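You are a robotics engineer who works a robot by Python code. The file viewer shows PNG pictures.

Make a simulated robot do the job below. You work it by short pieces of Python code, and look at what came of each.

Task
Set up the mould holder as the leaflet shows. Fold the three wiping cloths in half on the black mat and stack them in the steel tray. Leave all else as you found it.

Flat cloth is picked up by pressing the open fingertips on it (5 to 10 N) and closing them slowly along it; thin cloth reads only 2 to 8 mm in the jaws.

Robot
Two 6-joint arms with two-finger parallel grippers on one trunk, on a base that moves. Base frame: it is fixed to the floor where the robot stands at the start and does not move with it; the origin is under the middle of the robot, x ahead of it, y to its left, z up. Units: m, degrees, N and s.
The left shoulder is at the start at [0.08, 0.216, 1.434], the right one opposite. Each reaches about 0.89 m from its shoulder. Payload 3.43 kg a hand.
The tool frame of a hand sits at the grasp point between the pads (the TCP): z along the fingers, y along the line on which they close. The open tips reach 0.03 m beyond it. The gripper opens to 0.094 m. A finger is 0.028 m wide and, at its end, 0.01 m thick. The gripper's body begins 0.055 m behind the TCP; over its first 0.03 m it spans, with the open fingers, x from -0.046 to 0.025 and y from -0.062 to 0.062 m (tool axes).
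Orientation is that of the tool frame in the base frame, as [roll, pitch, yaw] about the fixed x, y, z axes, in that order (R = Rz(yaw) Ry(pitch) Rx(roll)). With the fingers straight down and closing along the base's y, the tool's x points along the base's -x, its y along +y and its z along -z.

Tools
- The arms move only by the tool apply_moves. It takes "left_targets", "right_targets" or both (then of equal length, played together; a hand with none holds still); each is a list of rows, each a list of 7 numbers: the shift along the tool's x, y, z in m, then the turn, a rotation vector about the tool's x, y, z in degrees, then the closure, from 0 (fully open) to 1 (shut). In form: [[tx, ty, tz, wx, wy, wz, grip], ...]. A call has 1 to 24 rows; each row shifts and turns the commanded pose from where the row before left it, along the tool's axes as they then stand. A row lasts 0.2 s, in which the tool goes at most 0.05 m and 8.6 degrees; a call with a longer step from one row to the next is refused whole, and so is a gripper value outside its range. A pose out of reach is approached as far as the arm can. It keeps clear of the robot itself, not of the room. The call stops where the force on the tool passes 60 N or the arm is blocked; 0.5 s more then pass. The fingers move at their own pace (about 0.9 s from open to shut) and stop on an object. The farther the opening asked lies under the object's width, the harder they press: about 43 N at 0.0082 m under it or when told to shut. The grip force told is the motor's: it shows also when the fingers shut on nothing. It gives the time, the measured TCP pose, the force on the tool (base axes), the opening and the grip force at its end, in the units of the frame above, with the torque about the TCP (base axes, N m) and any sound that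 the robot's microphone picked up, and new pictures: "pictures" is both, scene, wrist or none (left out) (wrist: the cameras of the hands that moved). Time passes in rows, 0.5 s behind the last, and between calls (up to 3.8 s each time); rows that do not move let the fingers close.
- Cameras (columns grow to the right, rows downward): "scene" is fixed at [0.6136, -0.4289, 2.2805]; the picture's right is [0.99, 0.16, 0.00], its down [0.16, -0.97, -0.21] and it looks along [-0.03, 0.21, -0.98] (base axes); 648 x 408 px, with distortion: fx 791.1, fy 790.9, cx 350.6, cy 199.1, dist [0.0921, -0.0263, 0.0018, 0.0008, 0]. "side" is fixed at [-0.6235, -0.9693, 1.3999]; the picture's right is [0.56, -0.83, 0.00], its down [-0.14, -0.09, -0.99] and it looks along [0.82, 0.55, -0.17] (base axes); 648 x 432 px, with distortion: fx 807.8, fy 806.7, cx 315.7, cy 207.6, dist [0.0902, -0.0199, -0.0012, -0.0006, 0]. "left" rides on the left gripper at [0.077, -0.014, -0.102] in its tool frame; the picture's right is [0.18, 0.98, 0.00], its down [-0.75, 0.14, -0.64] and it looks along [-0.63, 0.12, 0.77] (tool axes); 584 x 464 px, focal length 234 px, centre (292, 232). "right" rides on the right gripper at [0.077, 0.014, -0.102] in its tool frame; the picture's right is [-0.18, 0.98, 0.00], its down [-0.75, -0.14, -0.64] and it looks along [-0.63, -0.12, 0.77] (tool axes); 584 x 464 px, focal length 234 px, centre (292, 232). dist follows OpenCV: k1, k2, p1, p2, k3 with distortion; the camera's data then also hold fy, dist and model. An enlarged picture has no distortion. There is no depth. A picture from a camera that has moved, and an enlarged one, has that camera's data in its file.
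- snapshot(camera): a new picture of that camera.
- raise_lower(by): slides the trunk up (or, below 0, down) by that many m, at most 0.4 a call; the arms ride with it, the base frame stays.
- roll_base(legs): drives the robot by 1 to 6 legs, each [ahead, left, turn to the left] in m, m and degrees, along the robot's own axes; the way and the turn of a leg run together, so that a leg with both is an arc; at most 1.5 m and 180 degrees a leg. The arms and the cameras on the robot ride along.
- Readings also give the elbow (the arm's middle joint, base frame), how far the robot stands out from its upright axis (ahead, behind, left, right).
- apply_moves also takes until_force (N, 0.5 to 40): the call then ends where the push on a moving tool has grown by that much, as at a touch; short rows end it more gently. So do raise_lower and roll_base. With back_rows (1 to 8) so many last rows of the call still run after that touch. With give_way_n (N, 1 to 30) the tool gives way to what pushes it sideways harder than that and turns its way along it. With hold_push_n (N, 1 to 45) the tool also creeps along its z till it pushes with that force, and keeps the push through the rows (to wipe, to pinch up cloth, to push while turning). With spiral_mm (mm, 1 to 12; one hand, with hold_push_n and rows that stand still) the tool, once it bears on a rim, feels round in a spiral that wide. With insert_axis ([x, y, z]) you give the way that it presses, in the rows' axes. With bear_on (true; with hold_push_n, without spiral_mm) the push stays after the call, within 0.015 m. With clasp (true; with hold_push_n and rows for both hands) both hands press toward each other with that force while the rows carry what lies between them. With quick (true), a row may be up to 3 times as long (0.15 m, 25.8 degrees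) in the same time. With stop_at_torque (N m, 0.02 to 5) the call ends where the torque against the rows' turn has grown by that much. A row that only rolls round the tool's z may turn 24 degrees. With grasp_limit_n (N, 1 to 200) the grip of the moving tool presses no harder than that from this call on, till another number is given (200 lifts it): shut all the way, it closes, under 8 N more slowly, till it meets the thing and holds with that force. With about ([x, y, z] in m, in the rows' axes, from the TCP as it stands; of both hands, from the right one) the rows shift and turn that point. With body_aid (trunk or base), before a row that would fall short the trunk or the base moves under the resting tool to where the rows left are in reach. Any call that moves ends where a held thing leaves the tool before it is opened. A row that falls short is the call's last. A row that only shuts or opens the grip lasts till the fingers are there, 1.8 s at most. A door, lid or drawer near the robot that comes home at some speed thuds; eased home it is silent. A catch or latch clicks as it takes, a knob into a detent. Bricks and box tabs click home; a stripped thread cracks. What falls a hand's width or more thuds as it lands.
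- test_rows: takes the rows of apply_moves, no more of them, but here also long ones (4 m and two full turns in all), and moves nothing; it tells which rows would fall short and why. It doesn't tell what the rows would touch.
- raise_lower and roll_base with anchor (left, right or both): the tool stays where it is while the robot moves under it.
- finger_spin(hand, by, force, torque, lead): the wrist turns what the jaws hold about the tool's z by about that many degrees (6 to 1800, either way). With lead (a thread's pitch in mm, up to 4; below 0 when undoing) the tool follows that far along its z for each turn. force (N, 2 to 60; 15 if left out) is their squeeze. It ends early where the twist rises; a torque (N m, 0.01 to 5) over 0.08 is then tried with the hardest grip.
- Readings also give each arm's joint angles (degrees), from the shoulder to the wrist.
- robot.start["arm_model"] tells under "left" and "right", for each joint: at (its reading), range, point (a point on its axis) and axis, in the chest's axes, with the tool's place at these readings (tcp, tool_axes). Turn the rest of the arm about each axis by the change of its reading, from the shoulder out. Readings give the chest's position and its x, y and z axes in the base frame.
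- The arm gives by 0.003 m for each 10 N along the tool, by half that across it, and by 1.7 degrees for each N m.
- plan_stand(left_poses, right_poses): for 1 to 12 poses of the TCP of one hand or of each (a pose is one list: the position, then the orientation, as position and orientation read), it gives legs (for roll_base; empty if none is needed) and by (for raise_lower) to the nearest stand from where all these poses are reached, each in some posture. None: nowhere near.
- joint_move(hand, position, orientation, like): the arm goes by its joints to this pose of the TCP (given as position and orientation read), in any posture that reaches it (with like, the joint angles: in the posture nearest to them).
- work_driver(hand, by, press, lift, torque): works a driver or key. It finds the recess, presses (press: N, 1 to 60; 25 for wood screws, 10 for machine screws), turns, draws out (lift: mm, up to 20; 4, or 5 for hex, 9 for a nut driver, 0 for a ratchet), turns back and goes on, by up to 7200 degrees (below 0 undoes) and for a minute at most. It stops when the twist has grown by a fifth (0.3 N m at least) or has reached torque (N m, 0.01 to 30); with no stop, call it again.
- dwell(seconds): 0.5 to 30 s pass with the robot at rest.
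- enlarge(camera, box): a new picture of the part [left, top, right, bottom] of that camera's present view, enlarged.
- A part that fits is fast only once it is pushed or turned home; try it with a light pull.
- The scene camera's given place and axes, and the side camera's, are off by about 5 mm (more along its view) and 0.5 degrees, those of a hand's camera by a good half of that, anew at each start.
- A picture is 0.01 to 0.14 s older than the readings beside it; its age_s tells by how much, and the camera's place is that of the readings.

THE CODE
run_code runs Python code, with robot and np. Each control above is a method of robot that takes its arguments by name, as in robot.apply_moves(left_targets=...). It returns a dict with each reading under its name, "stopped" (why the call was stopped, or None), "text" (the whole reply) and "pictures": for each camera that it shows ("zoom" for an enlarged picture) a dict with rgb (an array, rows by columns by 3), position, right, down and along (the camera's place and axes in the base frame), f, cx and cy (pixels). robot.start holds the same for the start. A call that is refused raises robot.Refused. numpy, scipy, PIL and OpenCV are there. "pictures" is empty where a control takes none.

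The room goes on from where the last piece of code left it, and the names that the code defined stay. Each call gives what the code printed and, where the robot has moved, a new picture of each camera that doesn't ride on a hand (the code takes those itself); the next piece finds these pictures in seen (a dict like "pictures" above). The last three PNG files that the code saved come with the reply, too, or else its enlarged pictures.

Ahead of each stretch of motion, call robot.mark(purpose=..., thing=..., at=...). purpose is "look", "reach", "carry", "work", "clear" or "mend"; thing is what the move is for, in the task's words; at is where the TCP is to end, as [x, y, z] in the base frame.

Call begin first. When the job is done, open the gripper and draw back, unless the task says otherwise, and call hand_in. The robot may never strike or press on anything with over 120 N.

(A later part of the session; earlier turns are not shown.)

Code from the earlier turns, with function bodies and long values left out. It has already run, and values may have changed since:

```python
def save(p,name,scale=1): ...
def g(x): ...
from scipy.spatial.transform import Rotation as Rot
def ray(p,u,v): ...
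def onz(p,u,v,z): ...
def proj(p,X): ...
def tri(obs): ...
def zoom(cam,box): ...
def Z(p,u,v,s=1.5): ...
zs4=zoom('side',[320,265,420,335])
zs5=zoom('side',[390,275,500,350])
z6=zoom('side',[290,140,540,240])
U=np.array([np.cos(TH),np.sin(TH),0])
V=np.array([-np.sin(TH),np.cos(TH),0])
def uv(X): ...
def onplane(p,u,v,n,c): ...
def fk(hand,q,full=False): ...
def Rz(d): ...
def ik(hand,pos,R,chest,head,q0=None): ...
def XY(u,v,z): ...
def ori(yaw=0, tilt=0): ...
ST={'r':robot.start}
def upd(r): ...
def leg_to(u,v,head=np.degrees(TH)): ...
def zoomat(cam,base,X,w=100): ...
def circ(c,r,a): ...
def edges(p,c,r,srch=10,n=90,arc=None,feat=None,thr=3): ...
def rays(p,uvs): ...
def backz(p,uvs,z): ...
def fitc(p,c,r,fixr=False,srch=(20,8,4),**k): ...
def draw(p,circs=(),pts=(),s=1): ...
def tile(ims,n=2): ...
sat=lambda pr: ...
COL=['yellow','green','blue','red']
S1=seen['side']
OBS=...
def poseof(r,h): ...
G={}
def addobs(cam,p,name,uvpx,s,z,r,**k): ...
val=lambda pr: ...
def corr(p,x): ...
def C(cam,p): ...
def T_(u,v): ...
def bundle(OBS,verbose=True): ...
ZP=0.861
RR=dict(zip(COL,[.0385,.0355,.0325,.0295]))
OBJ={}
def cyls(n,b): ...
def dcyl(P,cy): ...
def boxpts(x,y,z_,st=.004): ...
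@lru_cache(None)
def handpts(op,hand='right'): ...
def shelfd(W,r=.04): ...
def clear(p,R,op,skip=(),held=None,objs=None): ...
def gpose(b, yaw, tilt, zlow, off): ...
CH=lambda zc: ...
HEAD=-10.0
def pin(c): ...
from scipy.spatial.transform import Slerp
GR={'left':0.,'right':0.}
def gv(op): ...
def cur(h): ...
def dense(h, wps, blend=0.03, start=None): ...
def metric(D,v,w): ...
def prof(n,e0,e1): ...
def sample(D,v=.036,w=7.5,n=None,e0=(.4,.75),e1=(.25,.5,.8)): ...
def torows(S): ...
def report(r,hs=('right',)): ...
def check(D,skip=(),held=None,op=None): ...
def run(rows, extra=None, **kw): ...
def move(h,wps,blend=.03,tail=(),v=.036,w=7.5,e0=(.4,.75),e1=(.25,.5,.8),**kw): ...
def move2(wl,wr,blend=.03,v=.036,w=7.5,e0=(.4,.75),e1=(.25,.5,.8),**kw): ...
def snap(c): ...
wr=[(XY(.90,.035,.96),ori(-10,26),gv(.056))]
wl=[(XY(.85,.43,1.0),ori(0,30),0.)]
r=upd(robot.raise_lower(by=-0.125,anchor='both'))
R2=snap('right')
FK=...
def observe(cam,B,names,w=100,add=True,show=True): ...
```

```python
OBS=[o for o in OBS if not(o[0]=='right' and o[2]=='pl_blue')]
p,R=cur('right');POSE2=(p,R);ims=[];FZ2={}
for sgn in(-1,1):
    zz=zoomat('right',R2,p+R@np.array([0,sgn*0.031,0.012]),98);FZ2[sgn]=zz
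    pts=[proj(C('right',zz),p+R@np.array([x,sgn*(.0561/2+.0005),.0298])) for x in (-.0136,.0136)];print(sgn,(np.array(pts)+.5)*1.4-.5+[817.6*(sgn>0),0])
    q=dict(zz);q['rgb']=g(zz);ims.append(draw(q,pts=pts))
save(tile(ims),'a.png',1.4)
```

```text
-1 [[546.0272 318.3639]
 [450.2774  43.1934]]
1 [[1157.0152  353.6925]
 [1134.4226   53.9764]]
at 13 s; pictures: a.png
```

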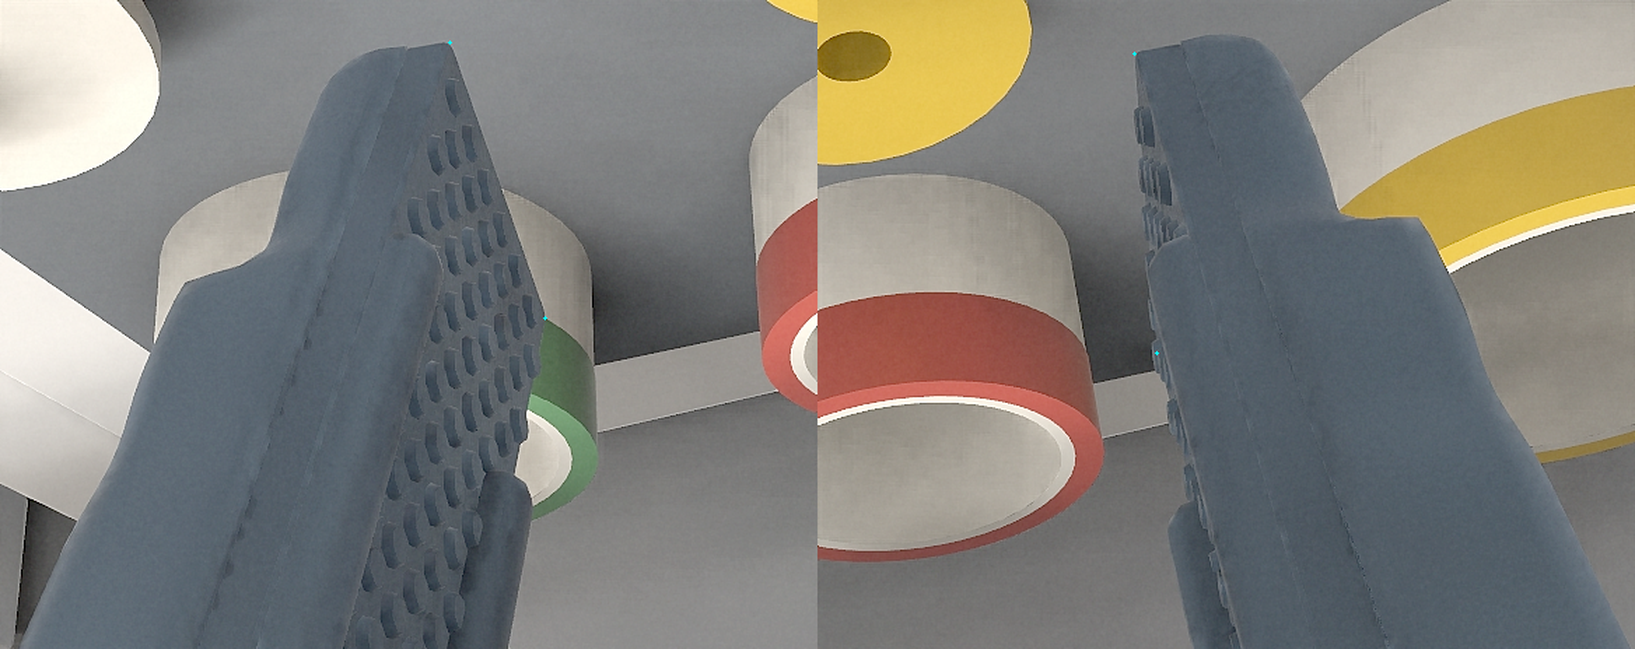

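```python
bundle(OBS,False)
ZM=G['sp_red'][0][2]-.016;ZP=G['disc_red'][0][2];print(ZM,ZP)
for n in OBJ: OBJ[n]=np.r_[G[n][0][:2],ZM]
UP=np.array([0,0,1.])
pg,Rg=gpose(OBJ['sp_yellow'],-10,26,.003,.007)
wp=[(pg+.045*UP-.008*U,Rg),(pg,Rg)]
check(dense('right',wp),['sp_yellow'])
robot.mark(purpose='reach',thing='yellow spacer',at=pg.tolist())
move('right',wp,v=.028,tail=[gv(.036)])
print(uv(pg))
Rh=snap('right')
def heldfit(n,guess,B=None,w=130):
    B=B or snap('right');zz=zoomat('right',C('right',B),guess,w);q=C('right',zz);k_=n.split('_')[0]
    c,rr,E,res=fitc(q,guess,G[n][1],**FK[k_])
    # depth from the known radius
    o=q['position'];c3=o+(c-o)*G[n][1]/rr
    print(n,'seen',uv(c),'r',round(rr,5),'scaled',uv(c3),len(E),round(res,2));return c,c3,draw(q,[(c,rr)],E)
c,c3,im=heldfit('sp_yellow',G['sp_yellow'][0],Rh);save(im,'a.png',1.5)
print(uv(G['sp_yellow'][0]))
```

```text
cost 15.549744123979696 1360 finger [ 0.0136  0.0474  0.0298  0.0241  0.0215  0.0393 -0.0632] zsd [1.362  1.3336 1.333  1.3368]
0.856885399677121 0.8629715008514857
clearance 18.3 mm to pl_blue at 50; shelf 25.6 mm at 200
right uv [0.9555 0.0282 0.8924] ori [-179.7, 26.1, 159.2] F [-0.8, 0.6, 0.2] open 0.0405 gf 21.2
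t 15.8 chest z 1.311 stopped: None ["right joints allow a turn about the tool's z of: [160.0, -180.0]"]
[0.9555 0.0283 0.893 ]
sp_yellow seen [0.9645 0.0264 0.8729] r 0.02109 scaled [0.9637 0.0266 0.8734] 58 0.05
[0.9629 0.027  0.8729]
at 16 s; pictures: scene, side, a.png
```

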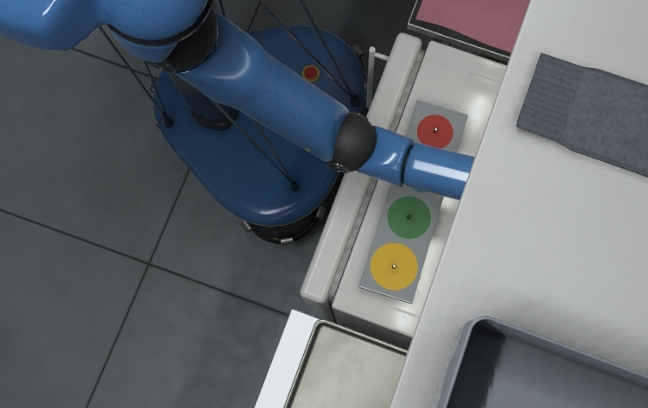

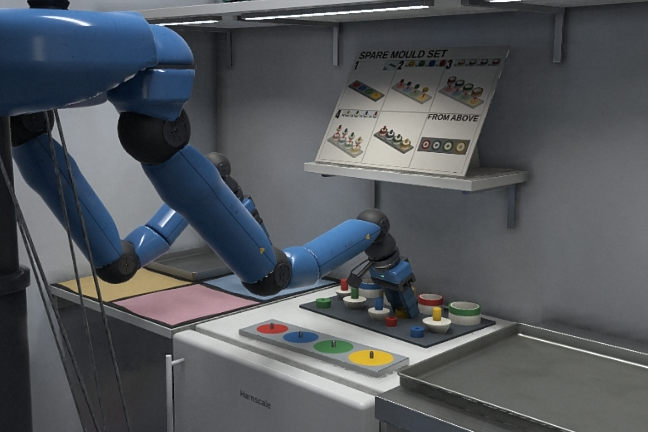

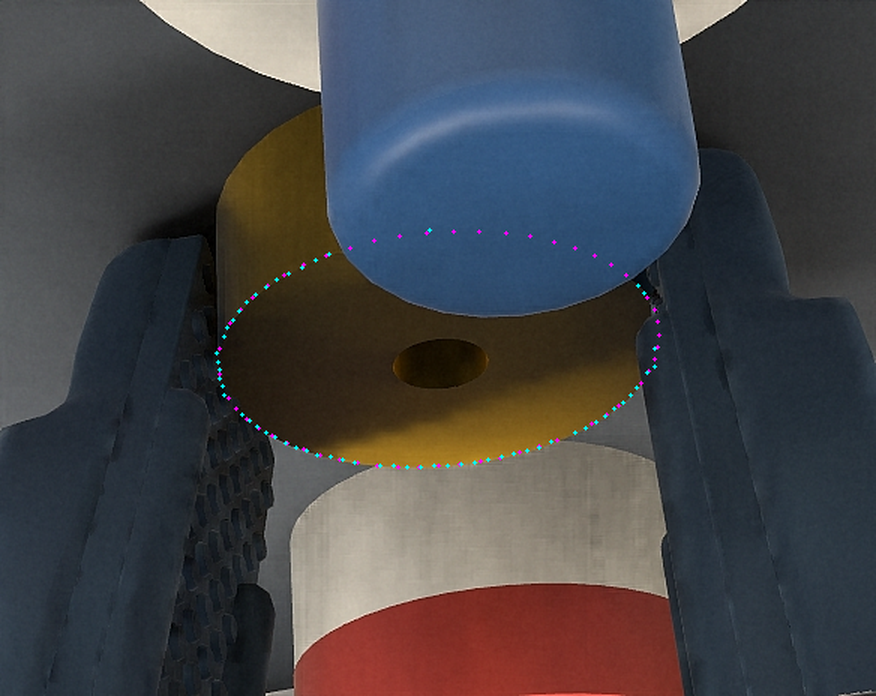

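```python
HT={'sp':.016,'ri':.0345,'pl':.022}
def sethold(n,top):
    global HELD
    p,R=cur('right');b=top-UP*HT[n[:2]];HELD=dict(n=n,b=R.T@(b-p),top=R.T@(top-p),R=R)
    a=np.linspace(0,2*np.pi,24);HELD['pts']=(np.vstack([circ(b+UP*zz,r_,a) for _,r_,z0,z1 in cyls(n,b) for zz in (z0,z1)])-p)@R
def tcpfor(b,R): return np.array(b)-R@HELD['b']
sethold('sp_yellow',c3)
p,R=cur('right')
def carry_wps(n,target,R2_,lift,back=.012,hover=.019):
    p,R=cur('right');ph=tcpfor(target+UP*hover,R2_)
    d=ph-p;d[2]=0;d/=np.linalg.norm(d)
    return [(p+UP*lift+d*back,R),(ph+UP*min(.03,p[2]+lift-ph[2])-d*.006,R2_),(ph,R2_)]
wp=carry_wps('sp_yellow',pin('yellow'),ori(-10,26),.055)
check(dense('right',wp),['sp_yellow'],HELD['pts'],op=.041)
robot.mark(purpose='carry',thing='yellow spacer',at=tcpfor(pin('yellow'),wp[-1][1]).tolist())
move('right',wp)
def align(n,c):
    B=snap('right');p,R=cur('right')
    a,a3,im1=heldfit(n,p+R@HELD['top'],B)
    zz=zoomat('right',C('right',B),G['disc_'+c][0],210);q=C('right',zz)
    d,rr,E,res=fitc(q,G['disc_'+c][0],G['disc_'+c][1],**FK['disc']);o=q['position'];d3=o+(d-o)*G['disc_'+c][1]/rr
    print('expected top',uv(p+R@HELD['top']));print('disc seen',uv(d),round(rr,5),'scaled',uv(d3),len(E),round(res,2),'model',uv(G['disc_'+c][0]))
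    save(tile([im1,draw(q,[(d,rr)],E)]),'a.png',1.3);return a3,d3
a3,d3=align('sp_yellow','yellow')
```

```text
clearance 13.6 mm to pl_blue at 110; shelf 25.0 mm at 60
right uv [ 0.6829 -0.1052  0.9165] ori [179.9, 26.0, 158.8] F [-1.2, -0.3, 0.2] open 0.0405 gf 21.1
t 18.9 chest z 1.311 stopped: None ["right joints allow a turn about the tool's z of: [180.0, -160.0]"]
sp_yellow seen [ 0.6909 -0.1066  0.8975] r 0.02088 scaled [ 0.6914 -0.1068  0.8972] 79 0.06
expected top [ 0.6912 -0.1067  0.8975]
disc seen [ 0.6925 -0.1074  0.863 ] 0.04272 scaled [ 0.6921 -0.1073  0.8633] 60 0.0 model [ 0.6922 -0.1071  0.863 ]
at 19 s; pictures: scene, side, a.png
```

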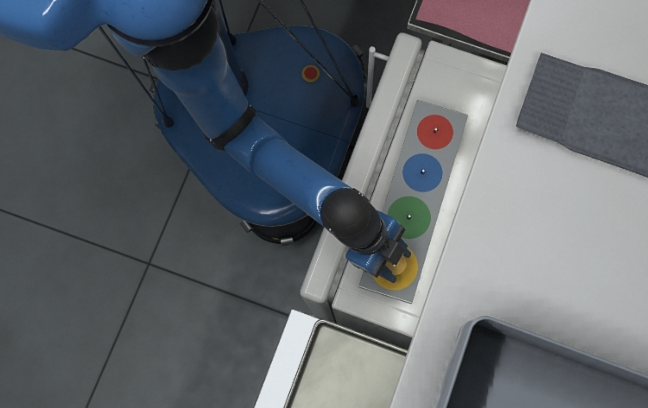

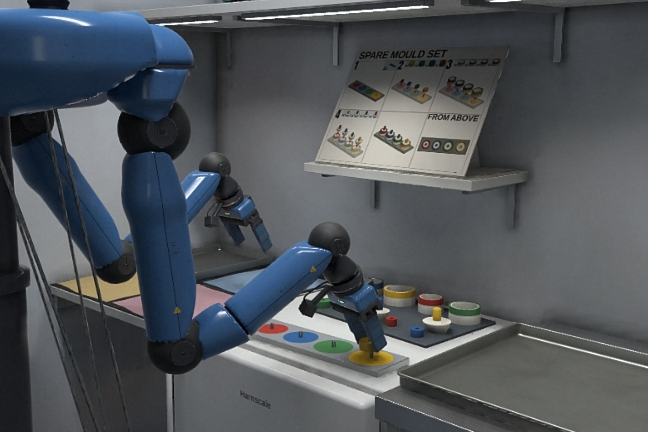

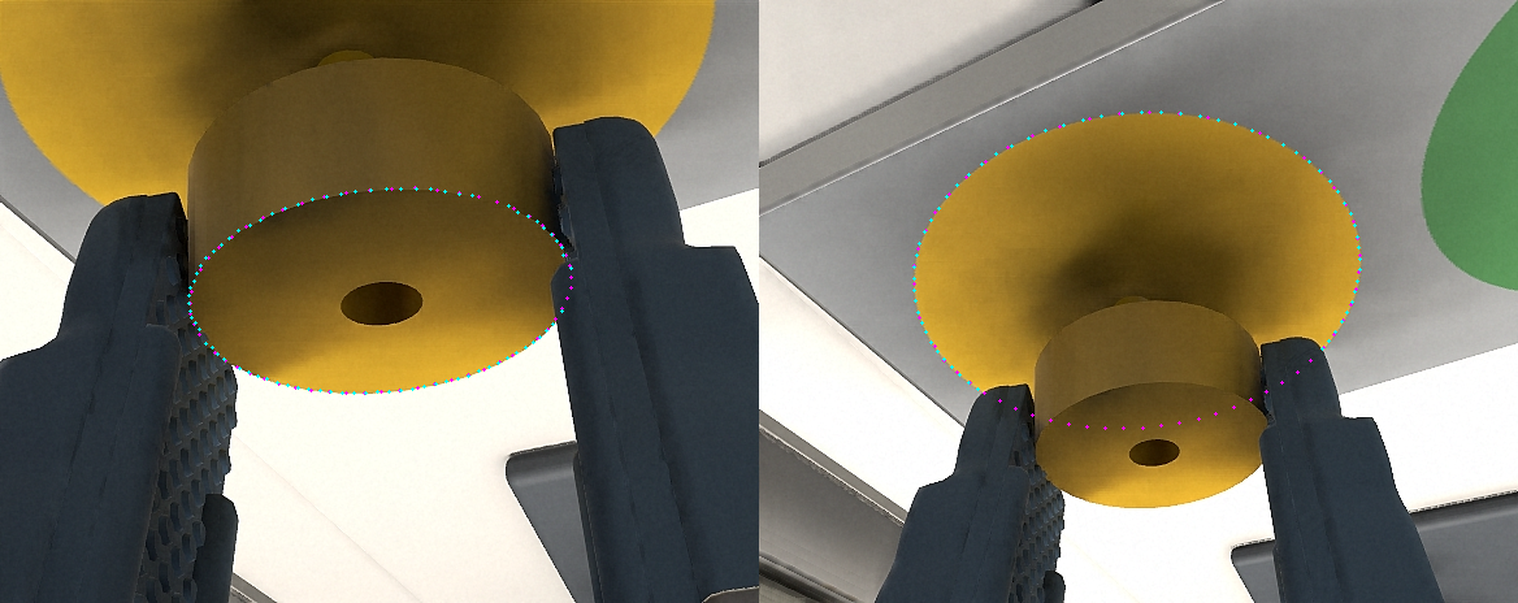

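```python
def seat(a3,d3,n,zb=None,over=.001,force=6,v=.008):
    p,R=cur('right');dx=d3-a3;dx[2]=0
    dz=(ZP if zb is None else zb)+HT[n[:2]]-a3[2]-over
    print('shift',uv(dx)*1000,'down',dz*1000)
    r=move('right',[(p+dx-UP*.003,R),(p+dx+UP*dz,R)],blend=.001,v=v,e0=(.6,),e1=(.6,),until_force=force)
    p2,R2_=cur('right');print('bottom above seat (mm)',(a3[2]+p2[2]-p[2]-HT[n[:2]]-(ZP if zb is None else zb))*1000);return r
seat(a3,d3,'sp_yellow')
B=snap('right');save(g(zoomat('right',B,G['disc_yellow'][0],200)),'a.png',1.3)
save(zoomat('side',S1,G['disc_yellow'][0],108),'b.png',1.3)
```

```text
shift [ 0.7394 -0.5098  0.    ] down -19.19727229343604
right uv [ 0.6844 -0.1065  0.8981] ori [-179.9, 26.1, 158.8] F [0.1, -2.1, 2.2] open 0.0405 gf 21.5
t 20.1 chest z 1.311 stopped: None ["right joints allow a turn about the tool's z of: [180.0, -160.0]"]
bottom above seat (mm) -0.20272770656393213
at 20 s; pictures: scene, side, a.png, b.png
```

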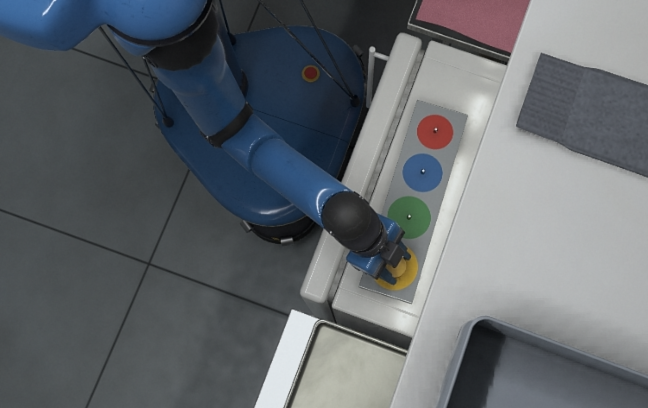

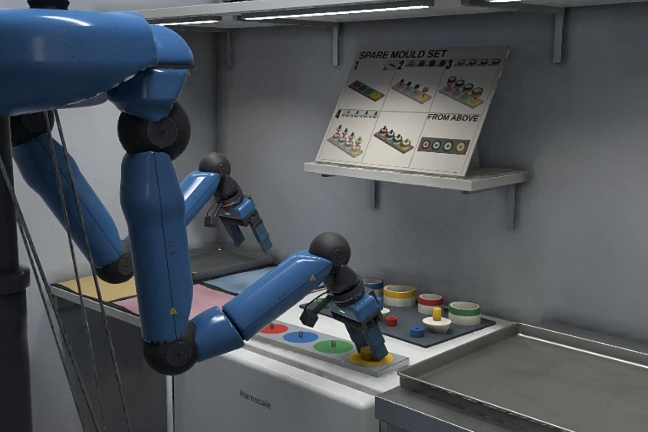

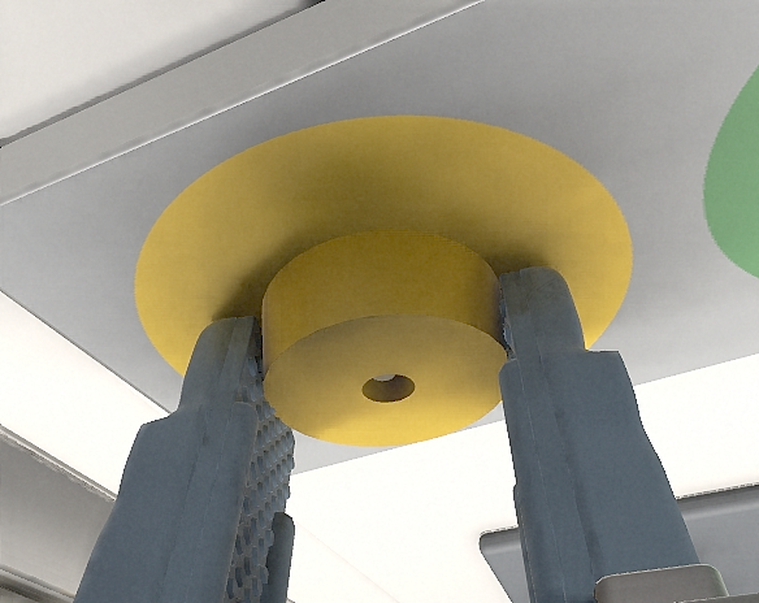

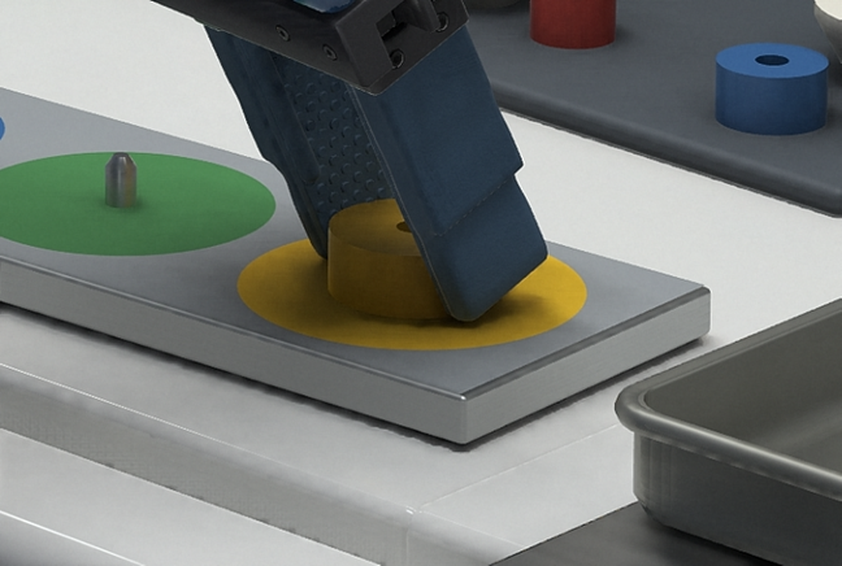

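```python
CMD={h:cur(h) for h in('left','right')}
def run(rows,extra=None,**kw):
    n=len(next(iter(rows.values())));k=(n+23)//24;sz=(n+k-1)//k
    for i in range(0,n,sz):
        r=upd(robot.apply_moves(**{h+'_targets':a[i:i+sz] for h,a in rows.items()},**kw))
        for h,a in rows.items():
            GR[h]=a[i:i+sz][-1][6];p,R=CMD[h]
            for x in a[i:i+sz]: p=p+R@np.array(x[:3]);R=R@Rot.from_rotvec(np.radians(x[3:6])).as_matrix()
            pm,Rm=cur(h);e=pm-p
            if r['stopped'] or np.linalg.norm(e)>.003 or 'hold_push_n' in kw or 'commanded pose is now' in r['text']:
                if np.linalg.norm(e)>.003: print(h,'off the aim by',uv(e)*1000)
                CMD[h]=(pm,Rm)
            else: CMD[h]=(p+.3*e,Rot.from_rotvec(.3*Rot.from_matrix(Rm@R.T).as_rotvec()).as_matrix()@R)
        if r['stopped']: break
    report(r,tuple(rows));return r
def move(h,wps,blend=.03,head=(),tail=(),v=.036,w=7.5,e0=(.4,.75),e1=(.25,.5,.8),**kw):
    if head: GR[h]=head[-1]
    rows=[[0,0,0,0,0,0,g_] for g_ in head]+torows(sample(dense(h,wps,blend,CMD[h]),v,w,e0=e0,e1=e1))+[[0,0,0,0,0,0,g_] for g_ in tail]
    return run({h:rows},**kw)
def release_and_pick(n,label,yaw,tilt,op_rel,op,grip,zlow,off,rise=.03,over=.045,prev=None,via=None,back=.008):
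    p,R=cur('right');pg,Rg=gpose(OBJ[n],yaw,tilt,zlow,off);d=pg-p;d[2]=0;d/=np.linalg.norm(d)
    robot.mark(purpose='clear',thing=prev,at=(p+UP*rise).tolist())
    r=run({'right':[[0,0,0,0,0,0,gv(op_rel)]]})
    wp=[(p+UP*rise,R,gv(op_rel))]+(via or [])+[(pg+UP*over-d*back,Rg,gv(op)),(pg,Rg,gv(op))]
    a,s=check(dense('right',wp),[n]);assert a>.0025 and s>.008
    robot.mark(purpose='reach',thing=label,at=pg.tolist())
    r=move('right',wp,blend=.025,tail=[gv(grip)],e1=(.2,.4,.6,.8));assert not r['stopped']
    c,c3,im=heldfit(n,G[n][0],w=130 if n[:2]=='sp' else 200);save(im,'b.png');print('model',uv(G[n][0]));return c,c3
def carry(n,label,c,R2_,lift,hover,op,back=.012,zb=None,wp=None):
    tg=pin(c)
    if zb is not None: tg[2]=zb
    wp=wp or carry_wps(n,tg,R2_,lift,back,hover)
    a,s=check(dense('right',wp),[n],None,op=op);assert a>.002 and s>.008
    D=dense('right',wp);Rm=D[1].as_matrix()
    dh=[min((min(dcyl(HELD['pts']@Rm[i].T+D[0][i],cy) for cy in cyls(m,b)),m) for m,b in OBJ.items() if m!=n)+(i,) for i in range(0,400,10)];print('held clearance',min(dh));assert min(dh)[0]>.002
    robot.mark(purpose='carry',thing=label,at=tcpfor(tg,R2_).tolist())
    r=move('right',wp);assert not r['stopped']
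OBJ['sp_yellow']=pin('yellow')
c,c3=release_and_pick('sp_blue','blue spacer',-10,26,.054,.042,.024,.003,.007,prev='yellow spacer',over=.035)
assert np.linalg.norm(c3-G['sp_blue'][0])<.003 and .026<ST['r']['right_opening']<.031
sethold('sp_blue',c3)
carry('sp_blue','blue spacer','blue',ori(0,26),.035,.019,.029)
a3,d3=align('sp_blue','blue')
```

```text
right uv [ 0.6842 -0.1051  0.8976] ori [-179.9, 26.1, 158.8] F [-0.4, 0.5, 1.1] open 0.0544 gf 0.1
t 20.6 chest z 1.3109 stopped: None ["right joints allow a turn about the tool's z of: [180.0, -160.0]"]
clearance 5.4 mm to sp_yellow at 0; shelf 106.2 mm at 360
right uv [ 0.8649 -0.0755  0.8919] ori [180.0, 25.9, 159.2] F [-1.4, 0.3, 0.9] open 0.0289 gf 19.4
t 23.4 chest z 1.311 stopped: None ["right joints allow a turn about the tool's z of: [170.0, -170.0]"]
sp_blue seen [ 0.8736 -0.0772  0.8729] r 0.01502 scaled [ 0.8733 -0.0771  0.8731] 76 0.05
model [ 0.8726 -0.0778  0.8729]
clearance 10.8 mm to pl_yellow at 0; shelf 107.4 mm at 40
held clearance (np.float64(0.010674371579464124), 'pl_yellow', 0)
right uv [0.6728 0.0748 0.9172] ori [179.6, 25.9, 168.8] F [-1.0, -0.1, 0.8] open 0.0286 gf 24.9
t 25.9 chest z 1.311 stopped: None ["right joints allow a turn about the tool's z of: [160.0, -180.0]"]
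sp_blue seen [0.6811 0.0749 0.8984] r 0.01495 scaled [0.6813 0.0748 0.8982] 73 0.08
expected top [0.6813 0.0748 0.8984]
disc seen [0.6827 0.0744 0.863 ] 0.03671 scaled [0.6825 0.0744 0.8631] 64 0.01 model [0.6824 0.0745 0.863 ]
at 26 s; pictures: scene, side, b.png, a.png
```

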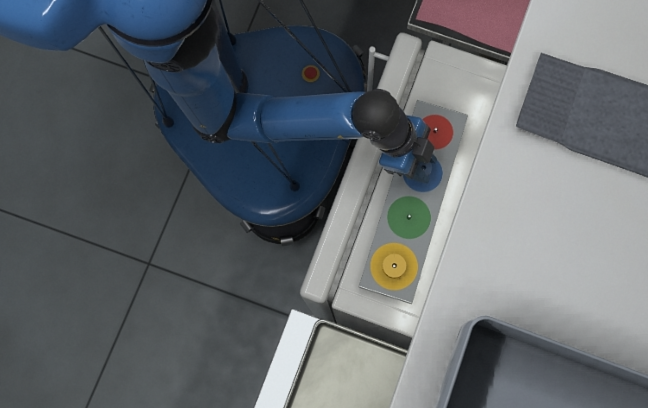

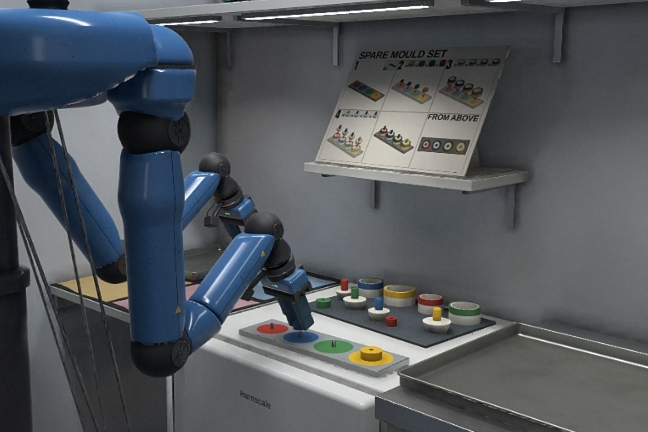

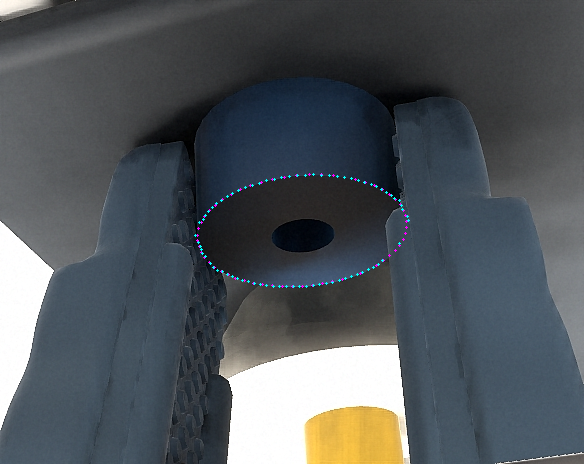

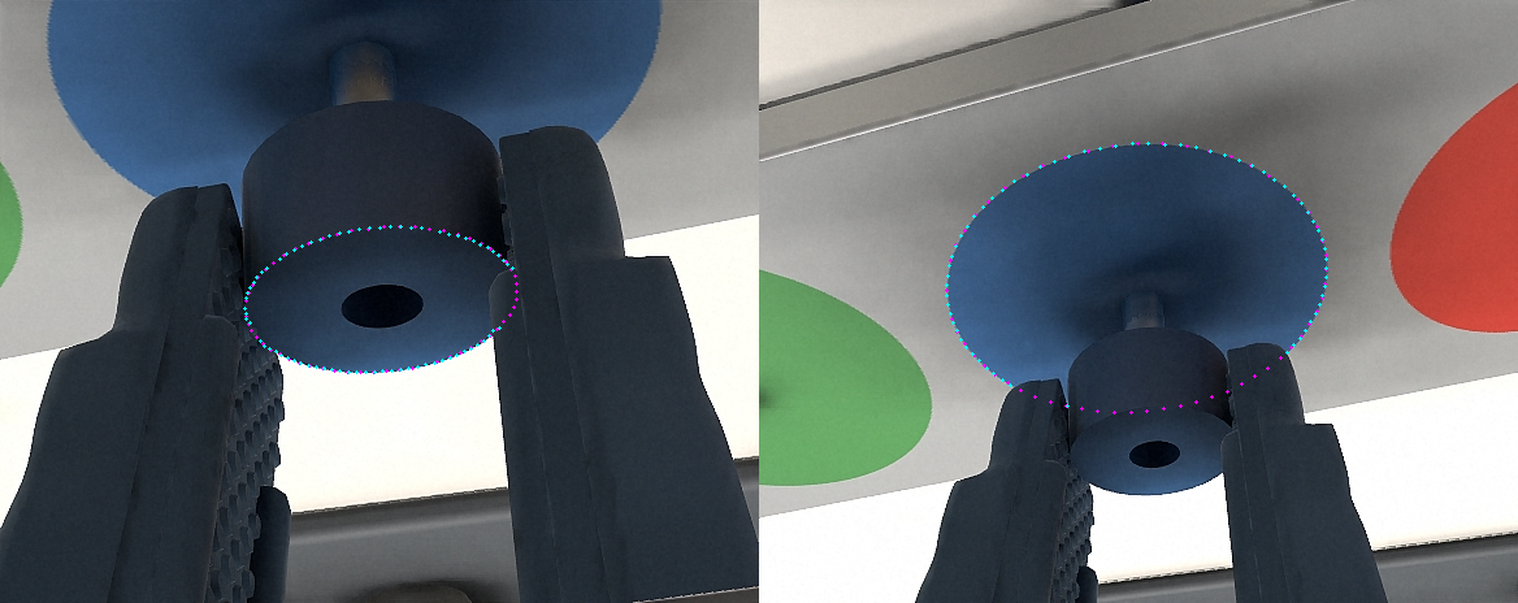

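```python
def seat(a3,d3,n,zb=None,over=.001,force=6,v=.008):
    p,R=cur('right');dx=d3-a3;dx[2]=0;R=CMD['right'][1]
    dz=(ZP if zb is None else zb)+HT[n[:2]]-a3[2]-over
    print('shift',uv(dx)*1000,'down',dz*1000)
    r=move('right',[(p+dx-UP*.003,R),(p+dx+UP*dz,R)],blend=.001,v=v,e0=(.6,),e1=(.6,),until_force=force)
    p2,R2_=cur('right');h=(a3[2]+p2[2]-p[2]-HT[n[:2]]-(ZP if zb is None else zb))*1000;print('bottom above seat (mm)',h);return h
h=seat(a3,d3,'sp_blue');assert h<1
OBJ['sp_blue']=pin('blue')
c,c3=release_and_pick('sp_green','green spacer',-18,26,.042,.048,.030,.003,.007,prev='blue spacer',over=.04,back=.004)
assert np.linalg.norm(c3-G['sp_green'][0])<.003 and .032<ST['r']['right_opening']<.037
sethold('sp_green',c3)
carry('sp_green','green spacer','green',ori(-10,26),.04,.019,.035)
a3,d3=align('sp_green','green')
```

```text
shift [ 1.1484 -0.4134  0.    ] down -20.25280996773504
right uv [0.6742 0.0746 0.898 ] ori [179.7, 25.9, 168.8] F [-0.5, 0.3, 2.8] open 0.0286 gf 25.4
t 27.1 chest z 1.311 stopped: None ["right joints allow a turn about the tool's z of: [160.0, -180.0]"]
bottom above seat (mm) 0.05280996773493474
right uv [0.6742 0.0746 0.8975] ori [179.7, 25.9, 168.8] F [-0.9, 0.4, 1.1] open 0.0418 gf 0.0
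t 27.8 chest z 1.311 stopped: None ["right joints allow a turn about the tool's z of: [160.0, -180.0]"]
clearance 5.7 mm to sp_blue at 0; shelf 85.9 mm at 360
right uv [0.8796 0.2125 0.8928] ori [-179.8, 25.8, 151.2] F [-0.8, 1.0, 1.3] open 0.0343 gf 18.8
t 31.3 chest z 1.311 stopped: None ["right joints allow a turn about the tool's z of: [130.0, -210.0]"]
sp_green seen [0.8883 0.2094 0.8729] r 0.01811 scaled [0.8876 0.2097 0.8734] 76 0.06
model [0.8868 0.2099 0.8729]
clearance 18.2 mm to pl_green at 0; shelf 88.0 mm at 40
held clearance (np.float64(0.027688088627748023), 'pl_green', 30)
right uv [ 0.6784 -0.0114  0.9177] ori [179.8, 26.2, 158.9] F [-0.4, 0.4, 1.6] open 0.0343 gf 19.2
t 34.7 chest z 1.311 stopped: None ["right joints allow a turn about the tool's z of: [160.0, -170.0]"]
sp_green seen [ 0.687  -0.0128  0.8983] r 0.01813 scaled [ 0.6861 -0.0126  0.8989] 81 0.07
expected top [ 0.6869 -0.0129  0.8983]
disc seen [ 0.6879 -0.0137  0.863 ] 0.03979 scaled [ 0.6873 -0.0135  0.8635] 62 0.01 model [ 0.6871 -0.0135  0.863 ]
at 35 s; pictures: scene, side, b.png, a.png
```

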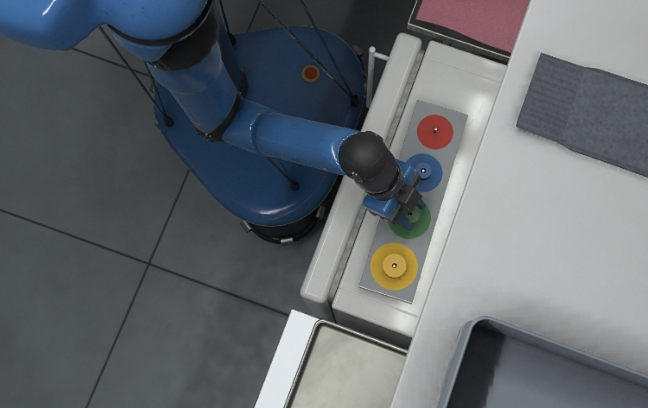

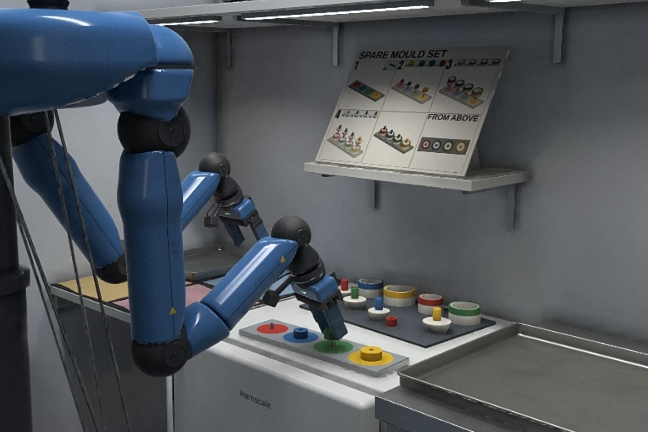

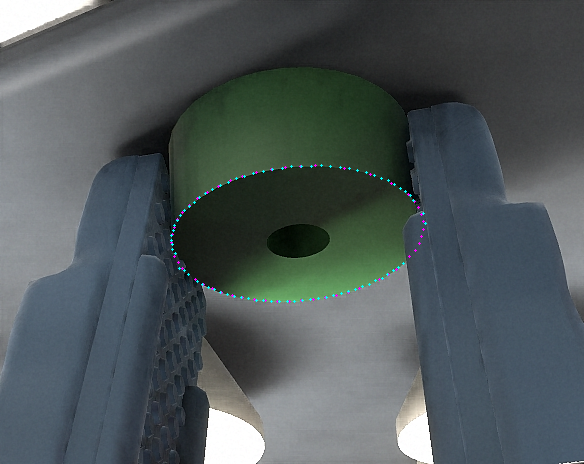

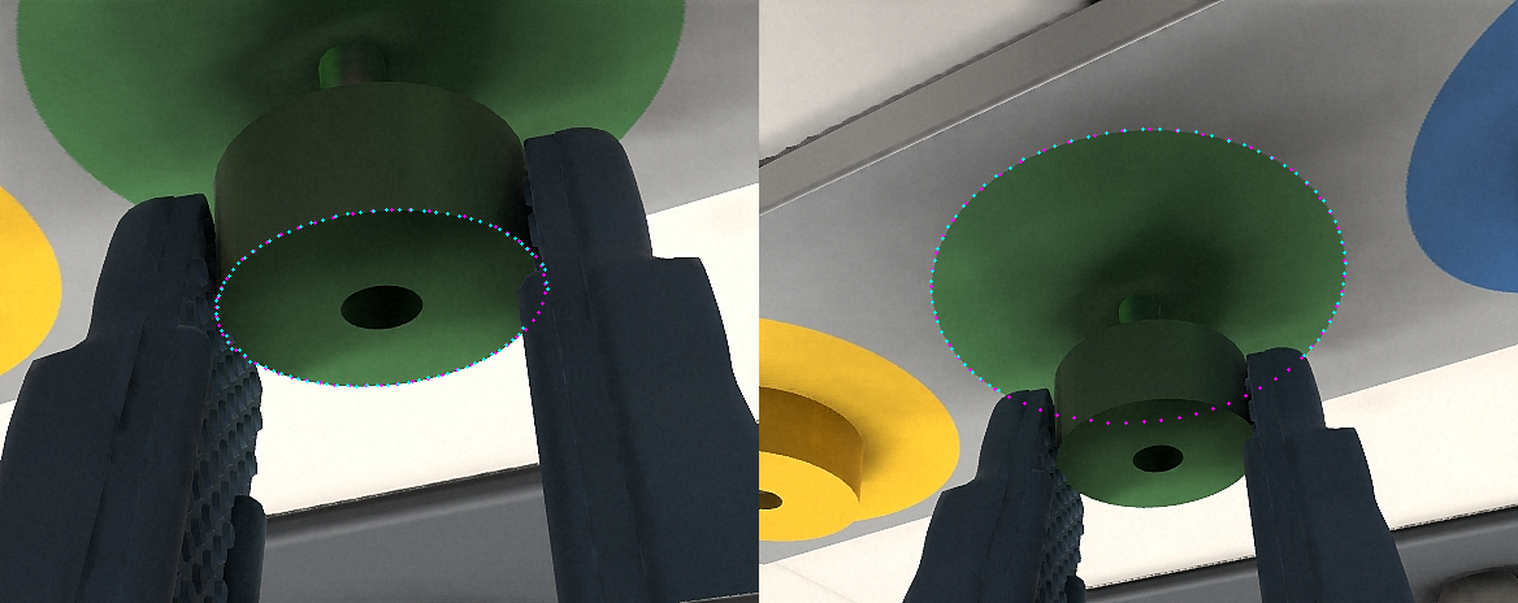

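```python
h=seat(a3,d3,'sp_green');assert h<1
OBJ['sp_green']=pin('green')
pg,Rg=gpose(OBJ['sp_red'],77,22,.003,.009)
c,c3=release_and_pick('sp_red','red spacer',77,22,.048,.036,.018,.003,.009,prev='green spacer',over=.04,back=0.,via=[(pg+UP*.048-.06*U-.012*V,ori(70,22),gv(.036))])
assert np.linalg.norm(c3-G['sp_red'][0])<.003 and .020<ST['r']['right_opening']<.025
sethold('sp_red',c3)
carry('sp_red','red spacer','red',ori(20,22),.04,.019,.023)
a3,d3=align('sp_red','red')
```

```text
shift [ 1.1847 -0.9635  0.    ] down -20.887671407789576
right uv [ 0.68   -0.0125  0.8984] ori [179.8, 26.2, 158.9] F [-1.4, 0.6, 2.4] open 0.0343 gf 19.4
t 35.9 chest z 1.311 stopped: None ["right joints allow a turn about the tool's z of: [160.0, -170.0]"]
bottom above seat (mm) 0.5876714077895917
right uv [ 0.6803 -0.0124  0.8971] ori [179.8, 26.2, 158.9] F [-1.1, 0.8, 0.2] open 0.0483 gf 0.1
t 36.7 chest z 1.3109 stopped: None ["right joints allow a turn about the tool's z of: [160.0, -170.0]"]
clearance 5.9 mm to sp_green at 0; shelf 18.3 mm at 340
right uv [ 0.8894 -0.0012  0.8925] ori [179.7, 21.9, -113.9] F [-0.1, 0.9, 1.2] open 0.0224 gf 18.6
t 41.2 chest z 1.311 stopped: None ["right joints allow a turn about the tool's z of: [250.0, -90.0]"]
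sp_red seen [0.8908 0.0076 0.8729] r 0.01205 scaled [0.8906 0.0071 0.8732] 78 0.04
model [0.8903 0.0054 0.8729]
clearance 5.4 mm to pl_blue at 10; shelf 23.1 mm at 50
held clearance (np.float64(0.0061242549104679), 'pl_blue', 30)
right uv [0.6694 0.1535 0.9164] ori [-179.7, 22.1, -170.8] F [-0.7, 1.2, 0.9] open 0.0224 gf 21.3
t 44.1 chest z 1.311 stopped: None ["right joints allow a turn about the tool's z of: [170.0, -170.0]"]
sp_red seen [0.6767 0.1564 0.8972] r 0.01203 scaled [0.6764 0.1563 0.8974] 79 0.08
expected top [0.6772 0.1568 0.8972]
disc seen [0.6782 0.1569 0.863 ] 0.03374 scaled [0.678  0.1568 0.8632] 62 0.0 model [0.678  0.1564 0.863 ]
at 44 s; pictures: scene, side, b.png, a.png
```

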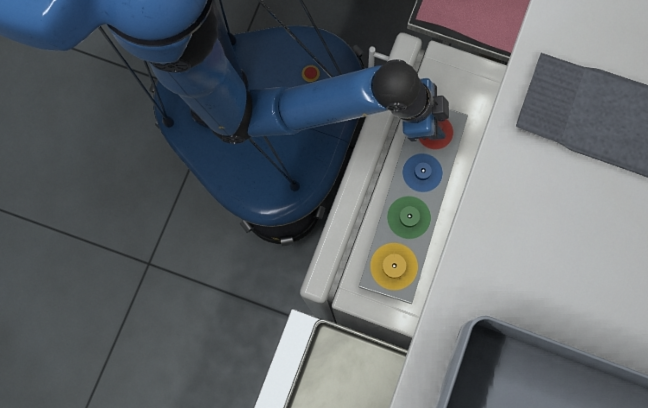

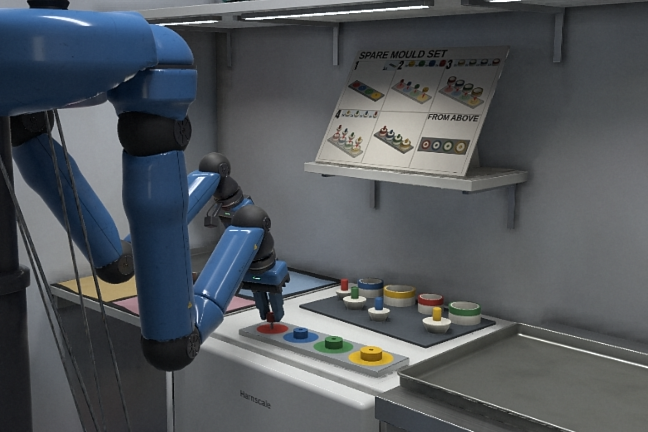

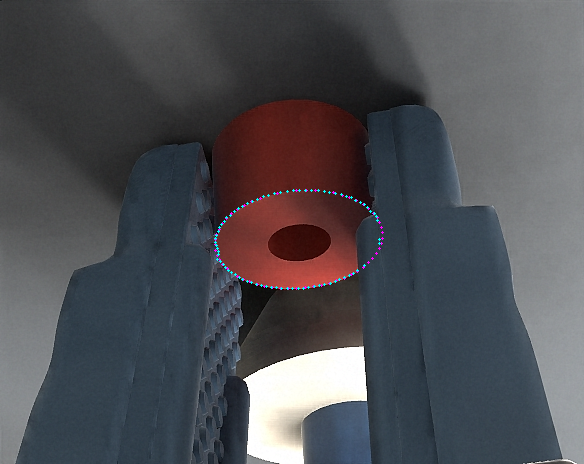

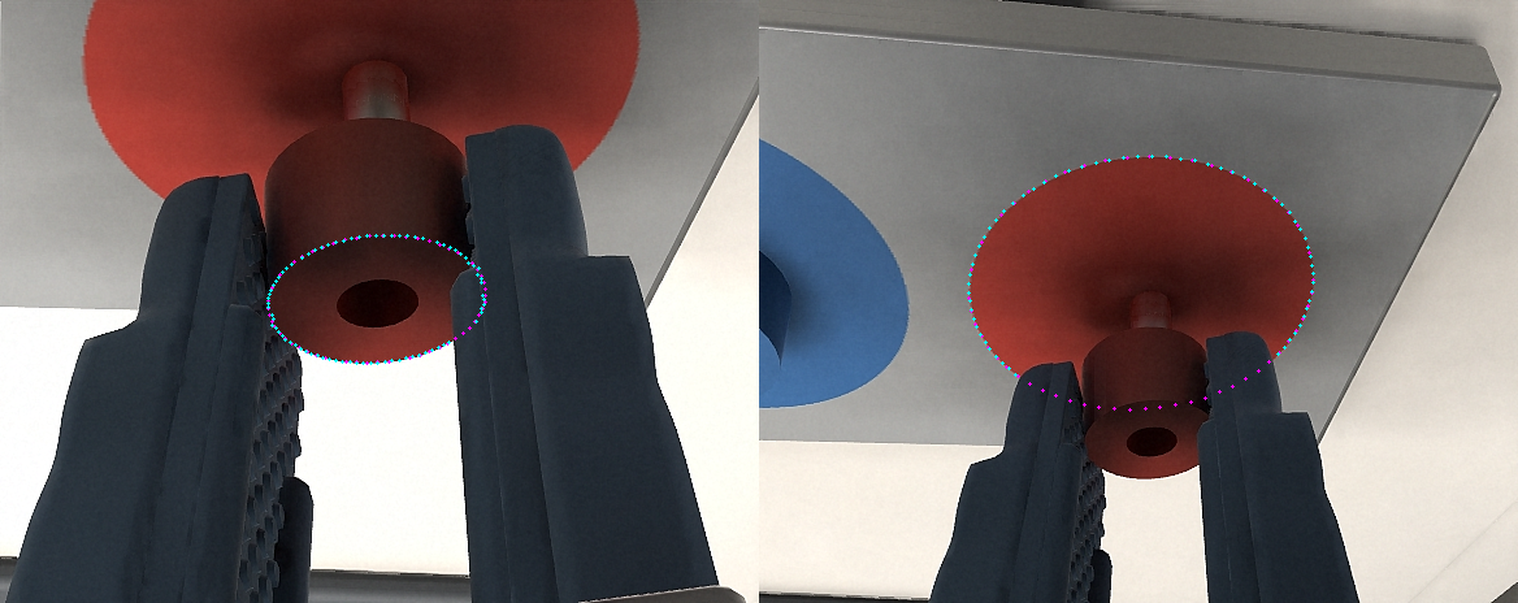

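```python
h=seat(a3,d3,'sp_red');assert h<1
OBJ['sp_red']=pin('red')
# shelf again with the corrected side camera, wall from the right camera
q=C('right',R2);print('fridge back / wall foot',uv(onz(*Z(q,868,386,2),0.851)),uv(onz(*Z(q,545,461,2),0.851)))
q=C('side',z6)
for Wl in (1.12,1.135):
    c_=onplane(*Z(q,924,255),U,Wl); c2=onplane(*Z(q,924,294),U,Wl)
    print(Wl,uv(c_),uv(c2),'front',uv(onz(*Z(q,707,292),c_[2])),uv(onz(*Z(q,56,221),c_[2])))
q=C('side',zs4)
for nm,(u_,v_) in dict(red=(247,135),green=(343,208),blue=(569,308)).items():
    X=OBJ['pl_'+nm];a=np.array(q['along']);a[2]=0;print(nm,'stem top',onplane(*Z(q,u_,v_),a,X@a)[2])
q=C('side',zs5);X=OBJ['ri_green'];a=X-q['position'];a[2]=0;a/=np.linalg.norm(a)
print('green ring bottom',onplane(*Z(q,659,435),a,X@a-.0355)[2],'outer r',abs(onplane(*Z(q,518,290),a,X@a)-onplane(*Z(q,799,290),a,X@a)).dot([0,0,0])+np.linalg.norm(onplane(*Z(q,518,290),a,X@a)-onplane(*Z(q,799,290),a,X@a))/2)
def ringpath(n,yaw,tilt,zlow,off,lift,b1,l1,b2):
    pg,Rg=gpose(OBJ[n],yaw,tilt,zlow,off);c=n[3:]
    ph=pg+pin(c)-OBJ[n]+UP*.022;d=ph-pg;d[2]=0;d/=np.linalg.norm(d)
    return pg,Rg,[(pg+UP*l1+d*b1,Rg),(pg+UP*lift+d*b2,Rg),(pg+UP*lift+d*.2,Rg),(ph+UP*.02-d*.006,Rg),(ph,Rg)]
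def evalring(n,yaw,tilt,zlow,off,lift,b1,l1,b2,gone=()):
    pg,Rg,wp=ringpath(n,yaw,tilt,zlow,off,lift,b1,l1,b2);D=dense('right',wp,.02,(pg,Rg))
    a=np.linspace(0,2*np.pi,24);held=(np.vstack([circ(OBJ[n]+UP*zz,RR[n[3:]],a) for zz in (0,.017,.0345)]+[circ(OBJ[n],RR[n[3:]]*.7,a)])-pg)@Rg
    o=[clear(D[0][i],Rg,2*RR[n[3:]]+(.01 if i==0 else 0),[n,*gone],held) for i in range(0,200,8)]
    a=min(o,key=lambda x:x[0]);return round(a[0]*1000,1),a[1],round(min(x[2] for x in o)*1000,1)
for n,yaw in [('ri_blue',0),('ri_blue',-8),('ri_yellow',0),('ri_red',0),('ri_green',0)]:
    for tilt in (33,36,39):
        print(n,yaw,tilt,[evalring(n,yaw,tilt,zl_,.008,.060,.008,.03,.04) for zl_ in (.005,.010)])
```

```text
shift [1.6015 0.5625 0.    ] down -19.40395091638214
right uv [0.6712 0.155  0.8983] ori [-179.7, 22.3, -170.7] F [0.3, -0.7, 3.5] open 0.0224 gf 21.6
t 45.3 chest z 1.3111 stopped: None ["right joints allow a turn about the tool's z of: [170.0, -170.0]"]
bottom above seat (mm) 0.3039509163820231
fridge back / wall foot [1.1153 0.1787 0.851 ] [ 1.1175 -0.0702  0.851 ]
1.12 [ 1.12   -0.1745  1.1893] [ 1.12   -0.1756  1.1677] front [ 0.905  -0.1781  1.1893] [0.9024 0.2878 1.1893]
1.135 [ 1.135  -0.1658  1.1873] [ 1.135  -0.1669  1.1655] front [ 0.9179 -0.1694  1.1873] [0.9153 0.301  1.1873]
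red stem top 0.9068551656984984
green stem top 0.9067064637255953
blue stem top 0.9068706390320237
green ring bottom 0.8571799480194097 outer r 0.03516572020796976
ri_blue 0 33 [(np.float64(6.3), 'ri_yellow', np.float64(6.2)), (np.float64(7.6), 'ri_yellow', np.float64(1.5))]
ri_blue 0 36 [(np.float64(6.4), 'ri_yellow', np.float64(16.2)), (np.float64(7.9), 'ri_yellow', np.float64(11.8))]
ri_blue 0 39 [(np.float64(6.6), 'ri_yellow', np.float64(27.2)), (np.float64(8.2), 'ri_yellow', np.float64(23.0))]
ri_blue -8 33 [(np.float64(8.8), 'ri_yellow', np.float64(5.6)), (np.float64(9.0), 'pl_red', np.float64(1.1))]
ri_blue -8 36 [(np.float64(9.0), 'pl_red', np.float64(15.6)), (np.float64(9.0), 'pl_red', np.float64(11.1))]
ri_blue -8 39 [(np.float64(9.0), 'pl_red', np.float64(26.5)), (np.float64(9.0), 'pl_red', np.float64(22.2))]
ri_yellow 0 33 [(np.float64(8.3), 'ri_blue', np.float64(6.3)), (np.float64(9.0), 'pl_blue', np.float64(1.7))]
ri_yellow 0 36 [(np.float64(8.7), 'ri_blue', np.float64(16.8)), (np.float64(9.0), 'pl_blue', np.float64(12.6))]
ri_yellow 0 39 [(np.float64(9.0), 'pl_blue', np.float64(28.2)), (np.float64(9.0), 'pl_blue', np.float64(23.8))]
ri_red 0 33 [(np.float64(7.8), 'pl_blue', np.float64(9.8)), (np.float64(9.0), 'pl_blue', np.float64(5.5))]
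ri_red 0 36 [(np.float64(1.9), 'pl_blue', np.float64(20.8)), (np.float64(6.0), 'pl_blue', np.float64(16.7))]
ri_red 0 39 [(np.float64(-0.7), 'pl_blue', np.float64(32.2)), (np.float64(3.7), 'pl_blue', np.float64(28.0))]
ri_green 0 33 [(np.float64(9.0), 'pl_yellow', np.float64(13.0)), (np.float64(9.0), 'pl_yellow', np.float64(8.7))]
ri_green 0 36 [(np.float64(9.0), 'pl_yellow', np.float64(24.0)), (np.float64(9.0), 'pl_yellow', np.float64(20.0))]
ri_green 0 39 [(np.float64(9.0), 'pl_yellow', np.float64(35.6)), (np.float64(9.0), 'pl_yellow', np.float64(31.8))]
at 45 s; pictures: scene, side
```

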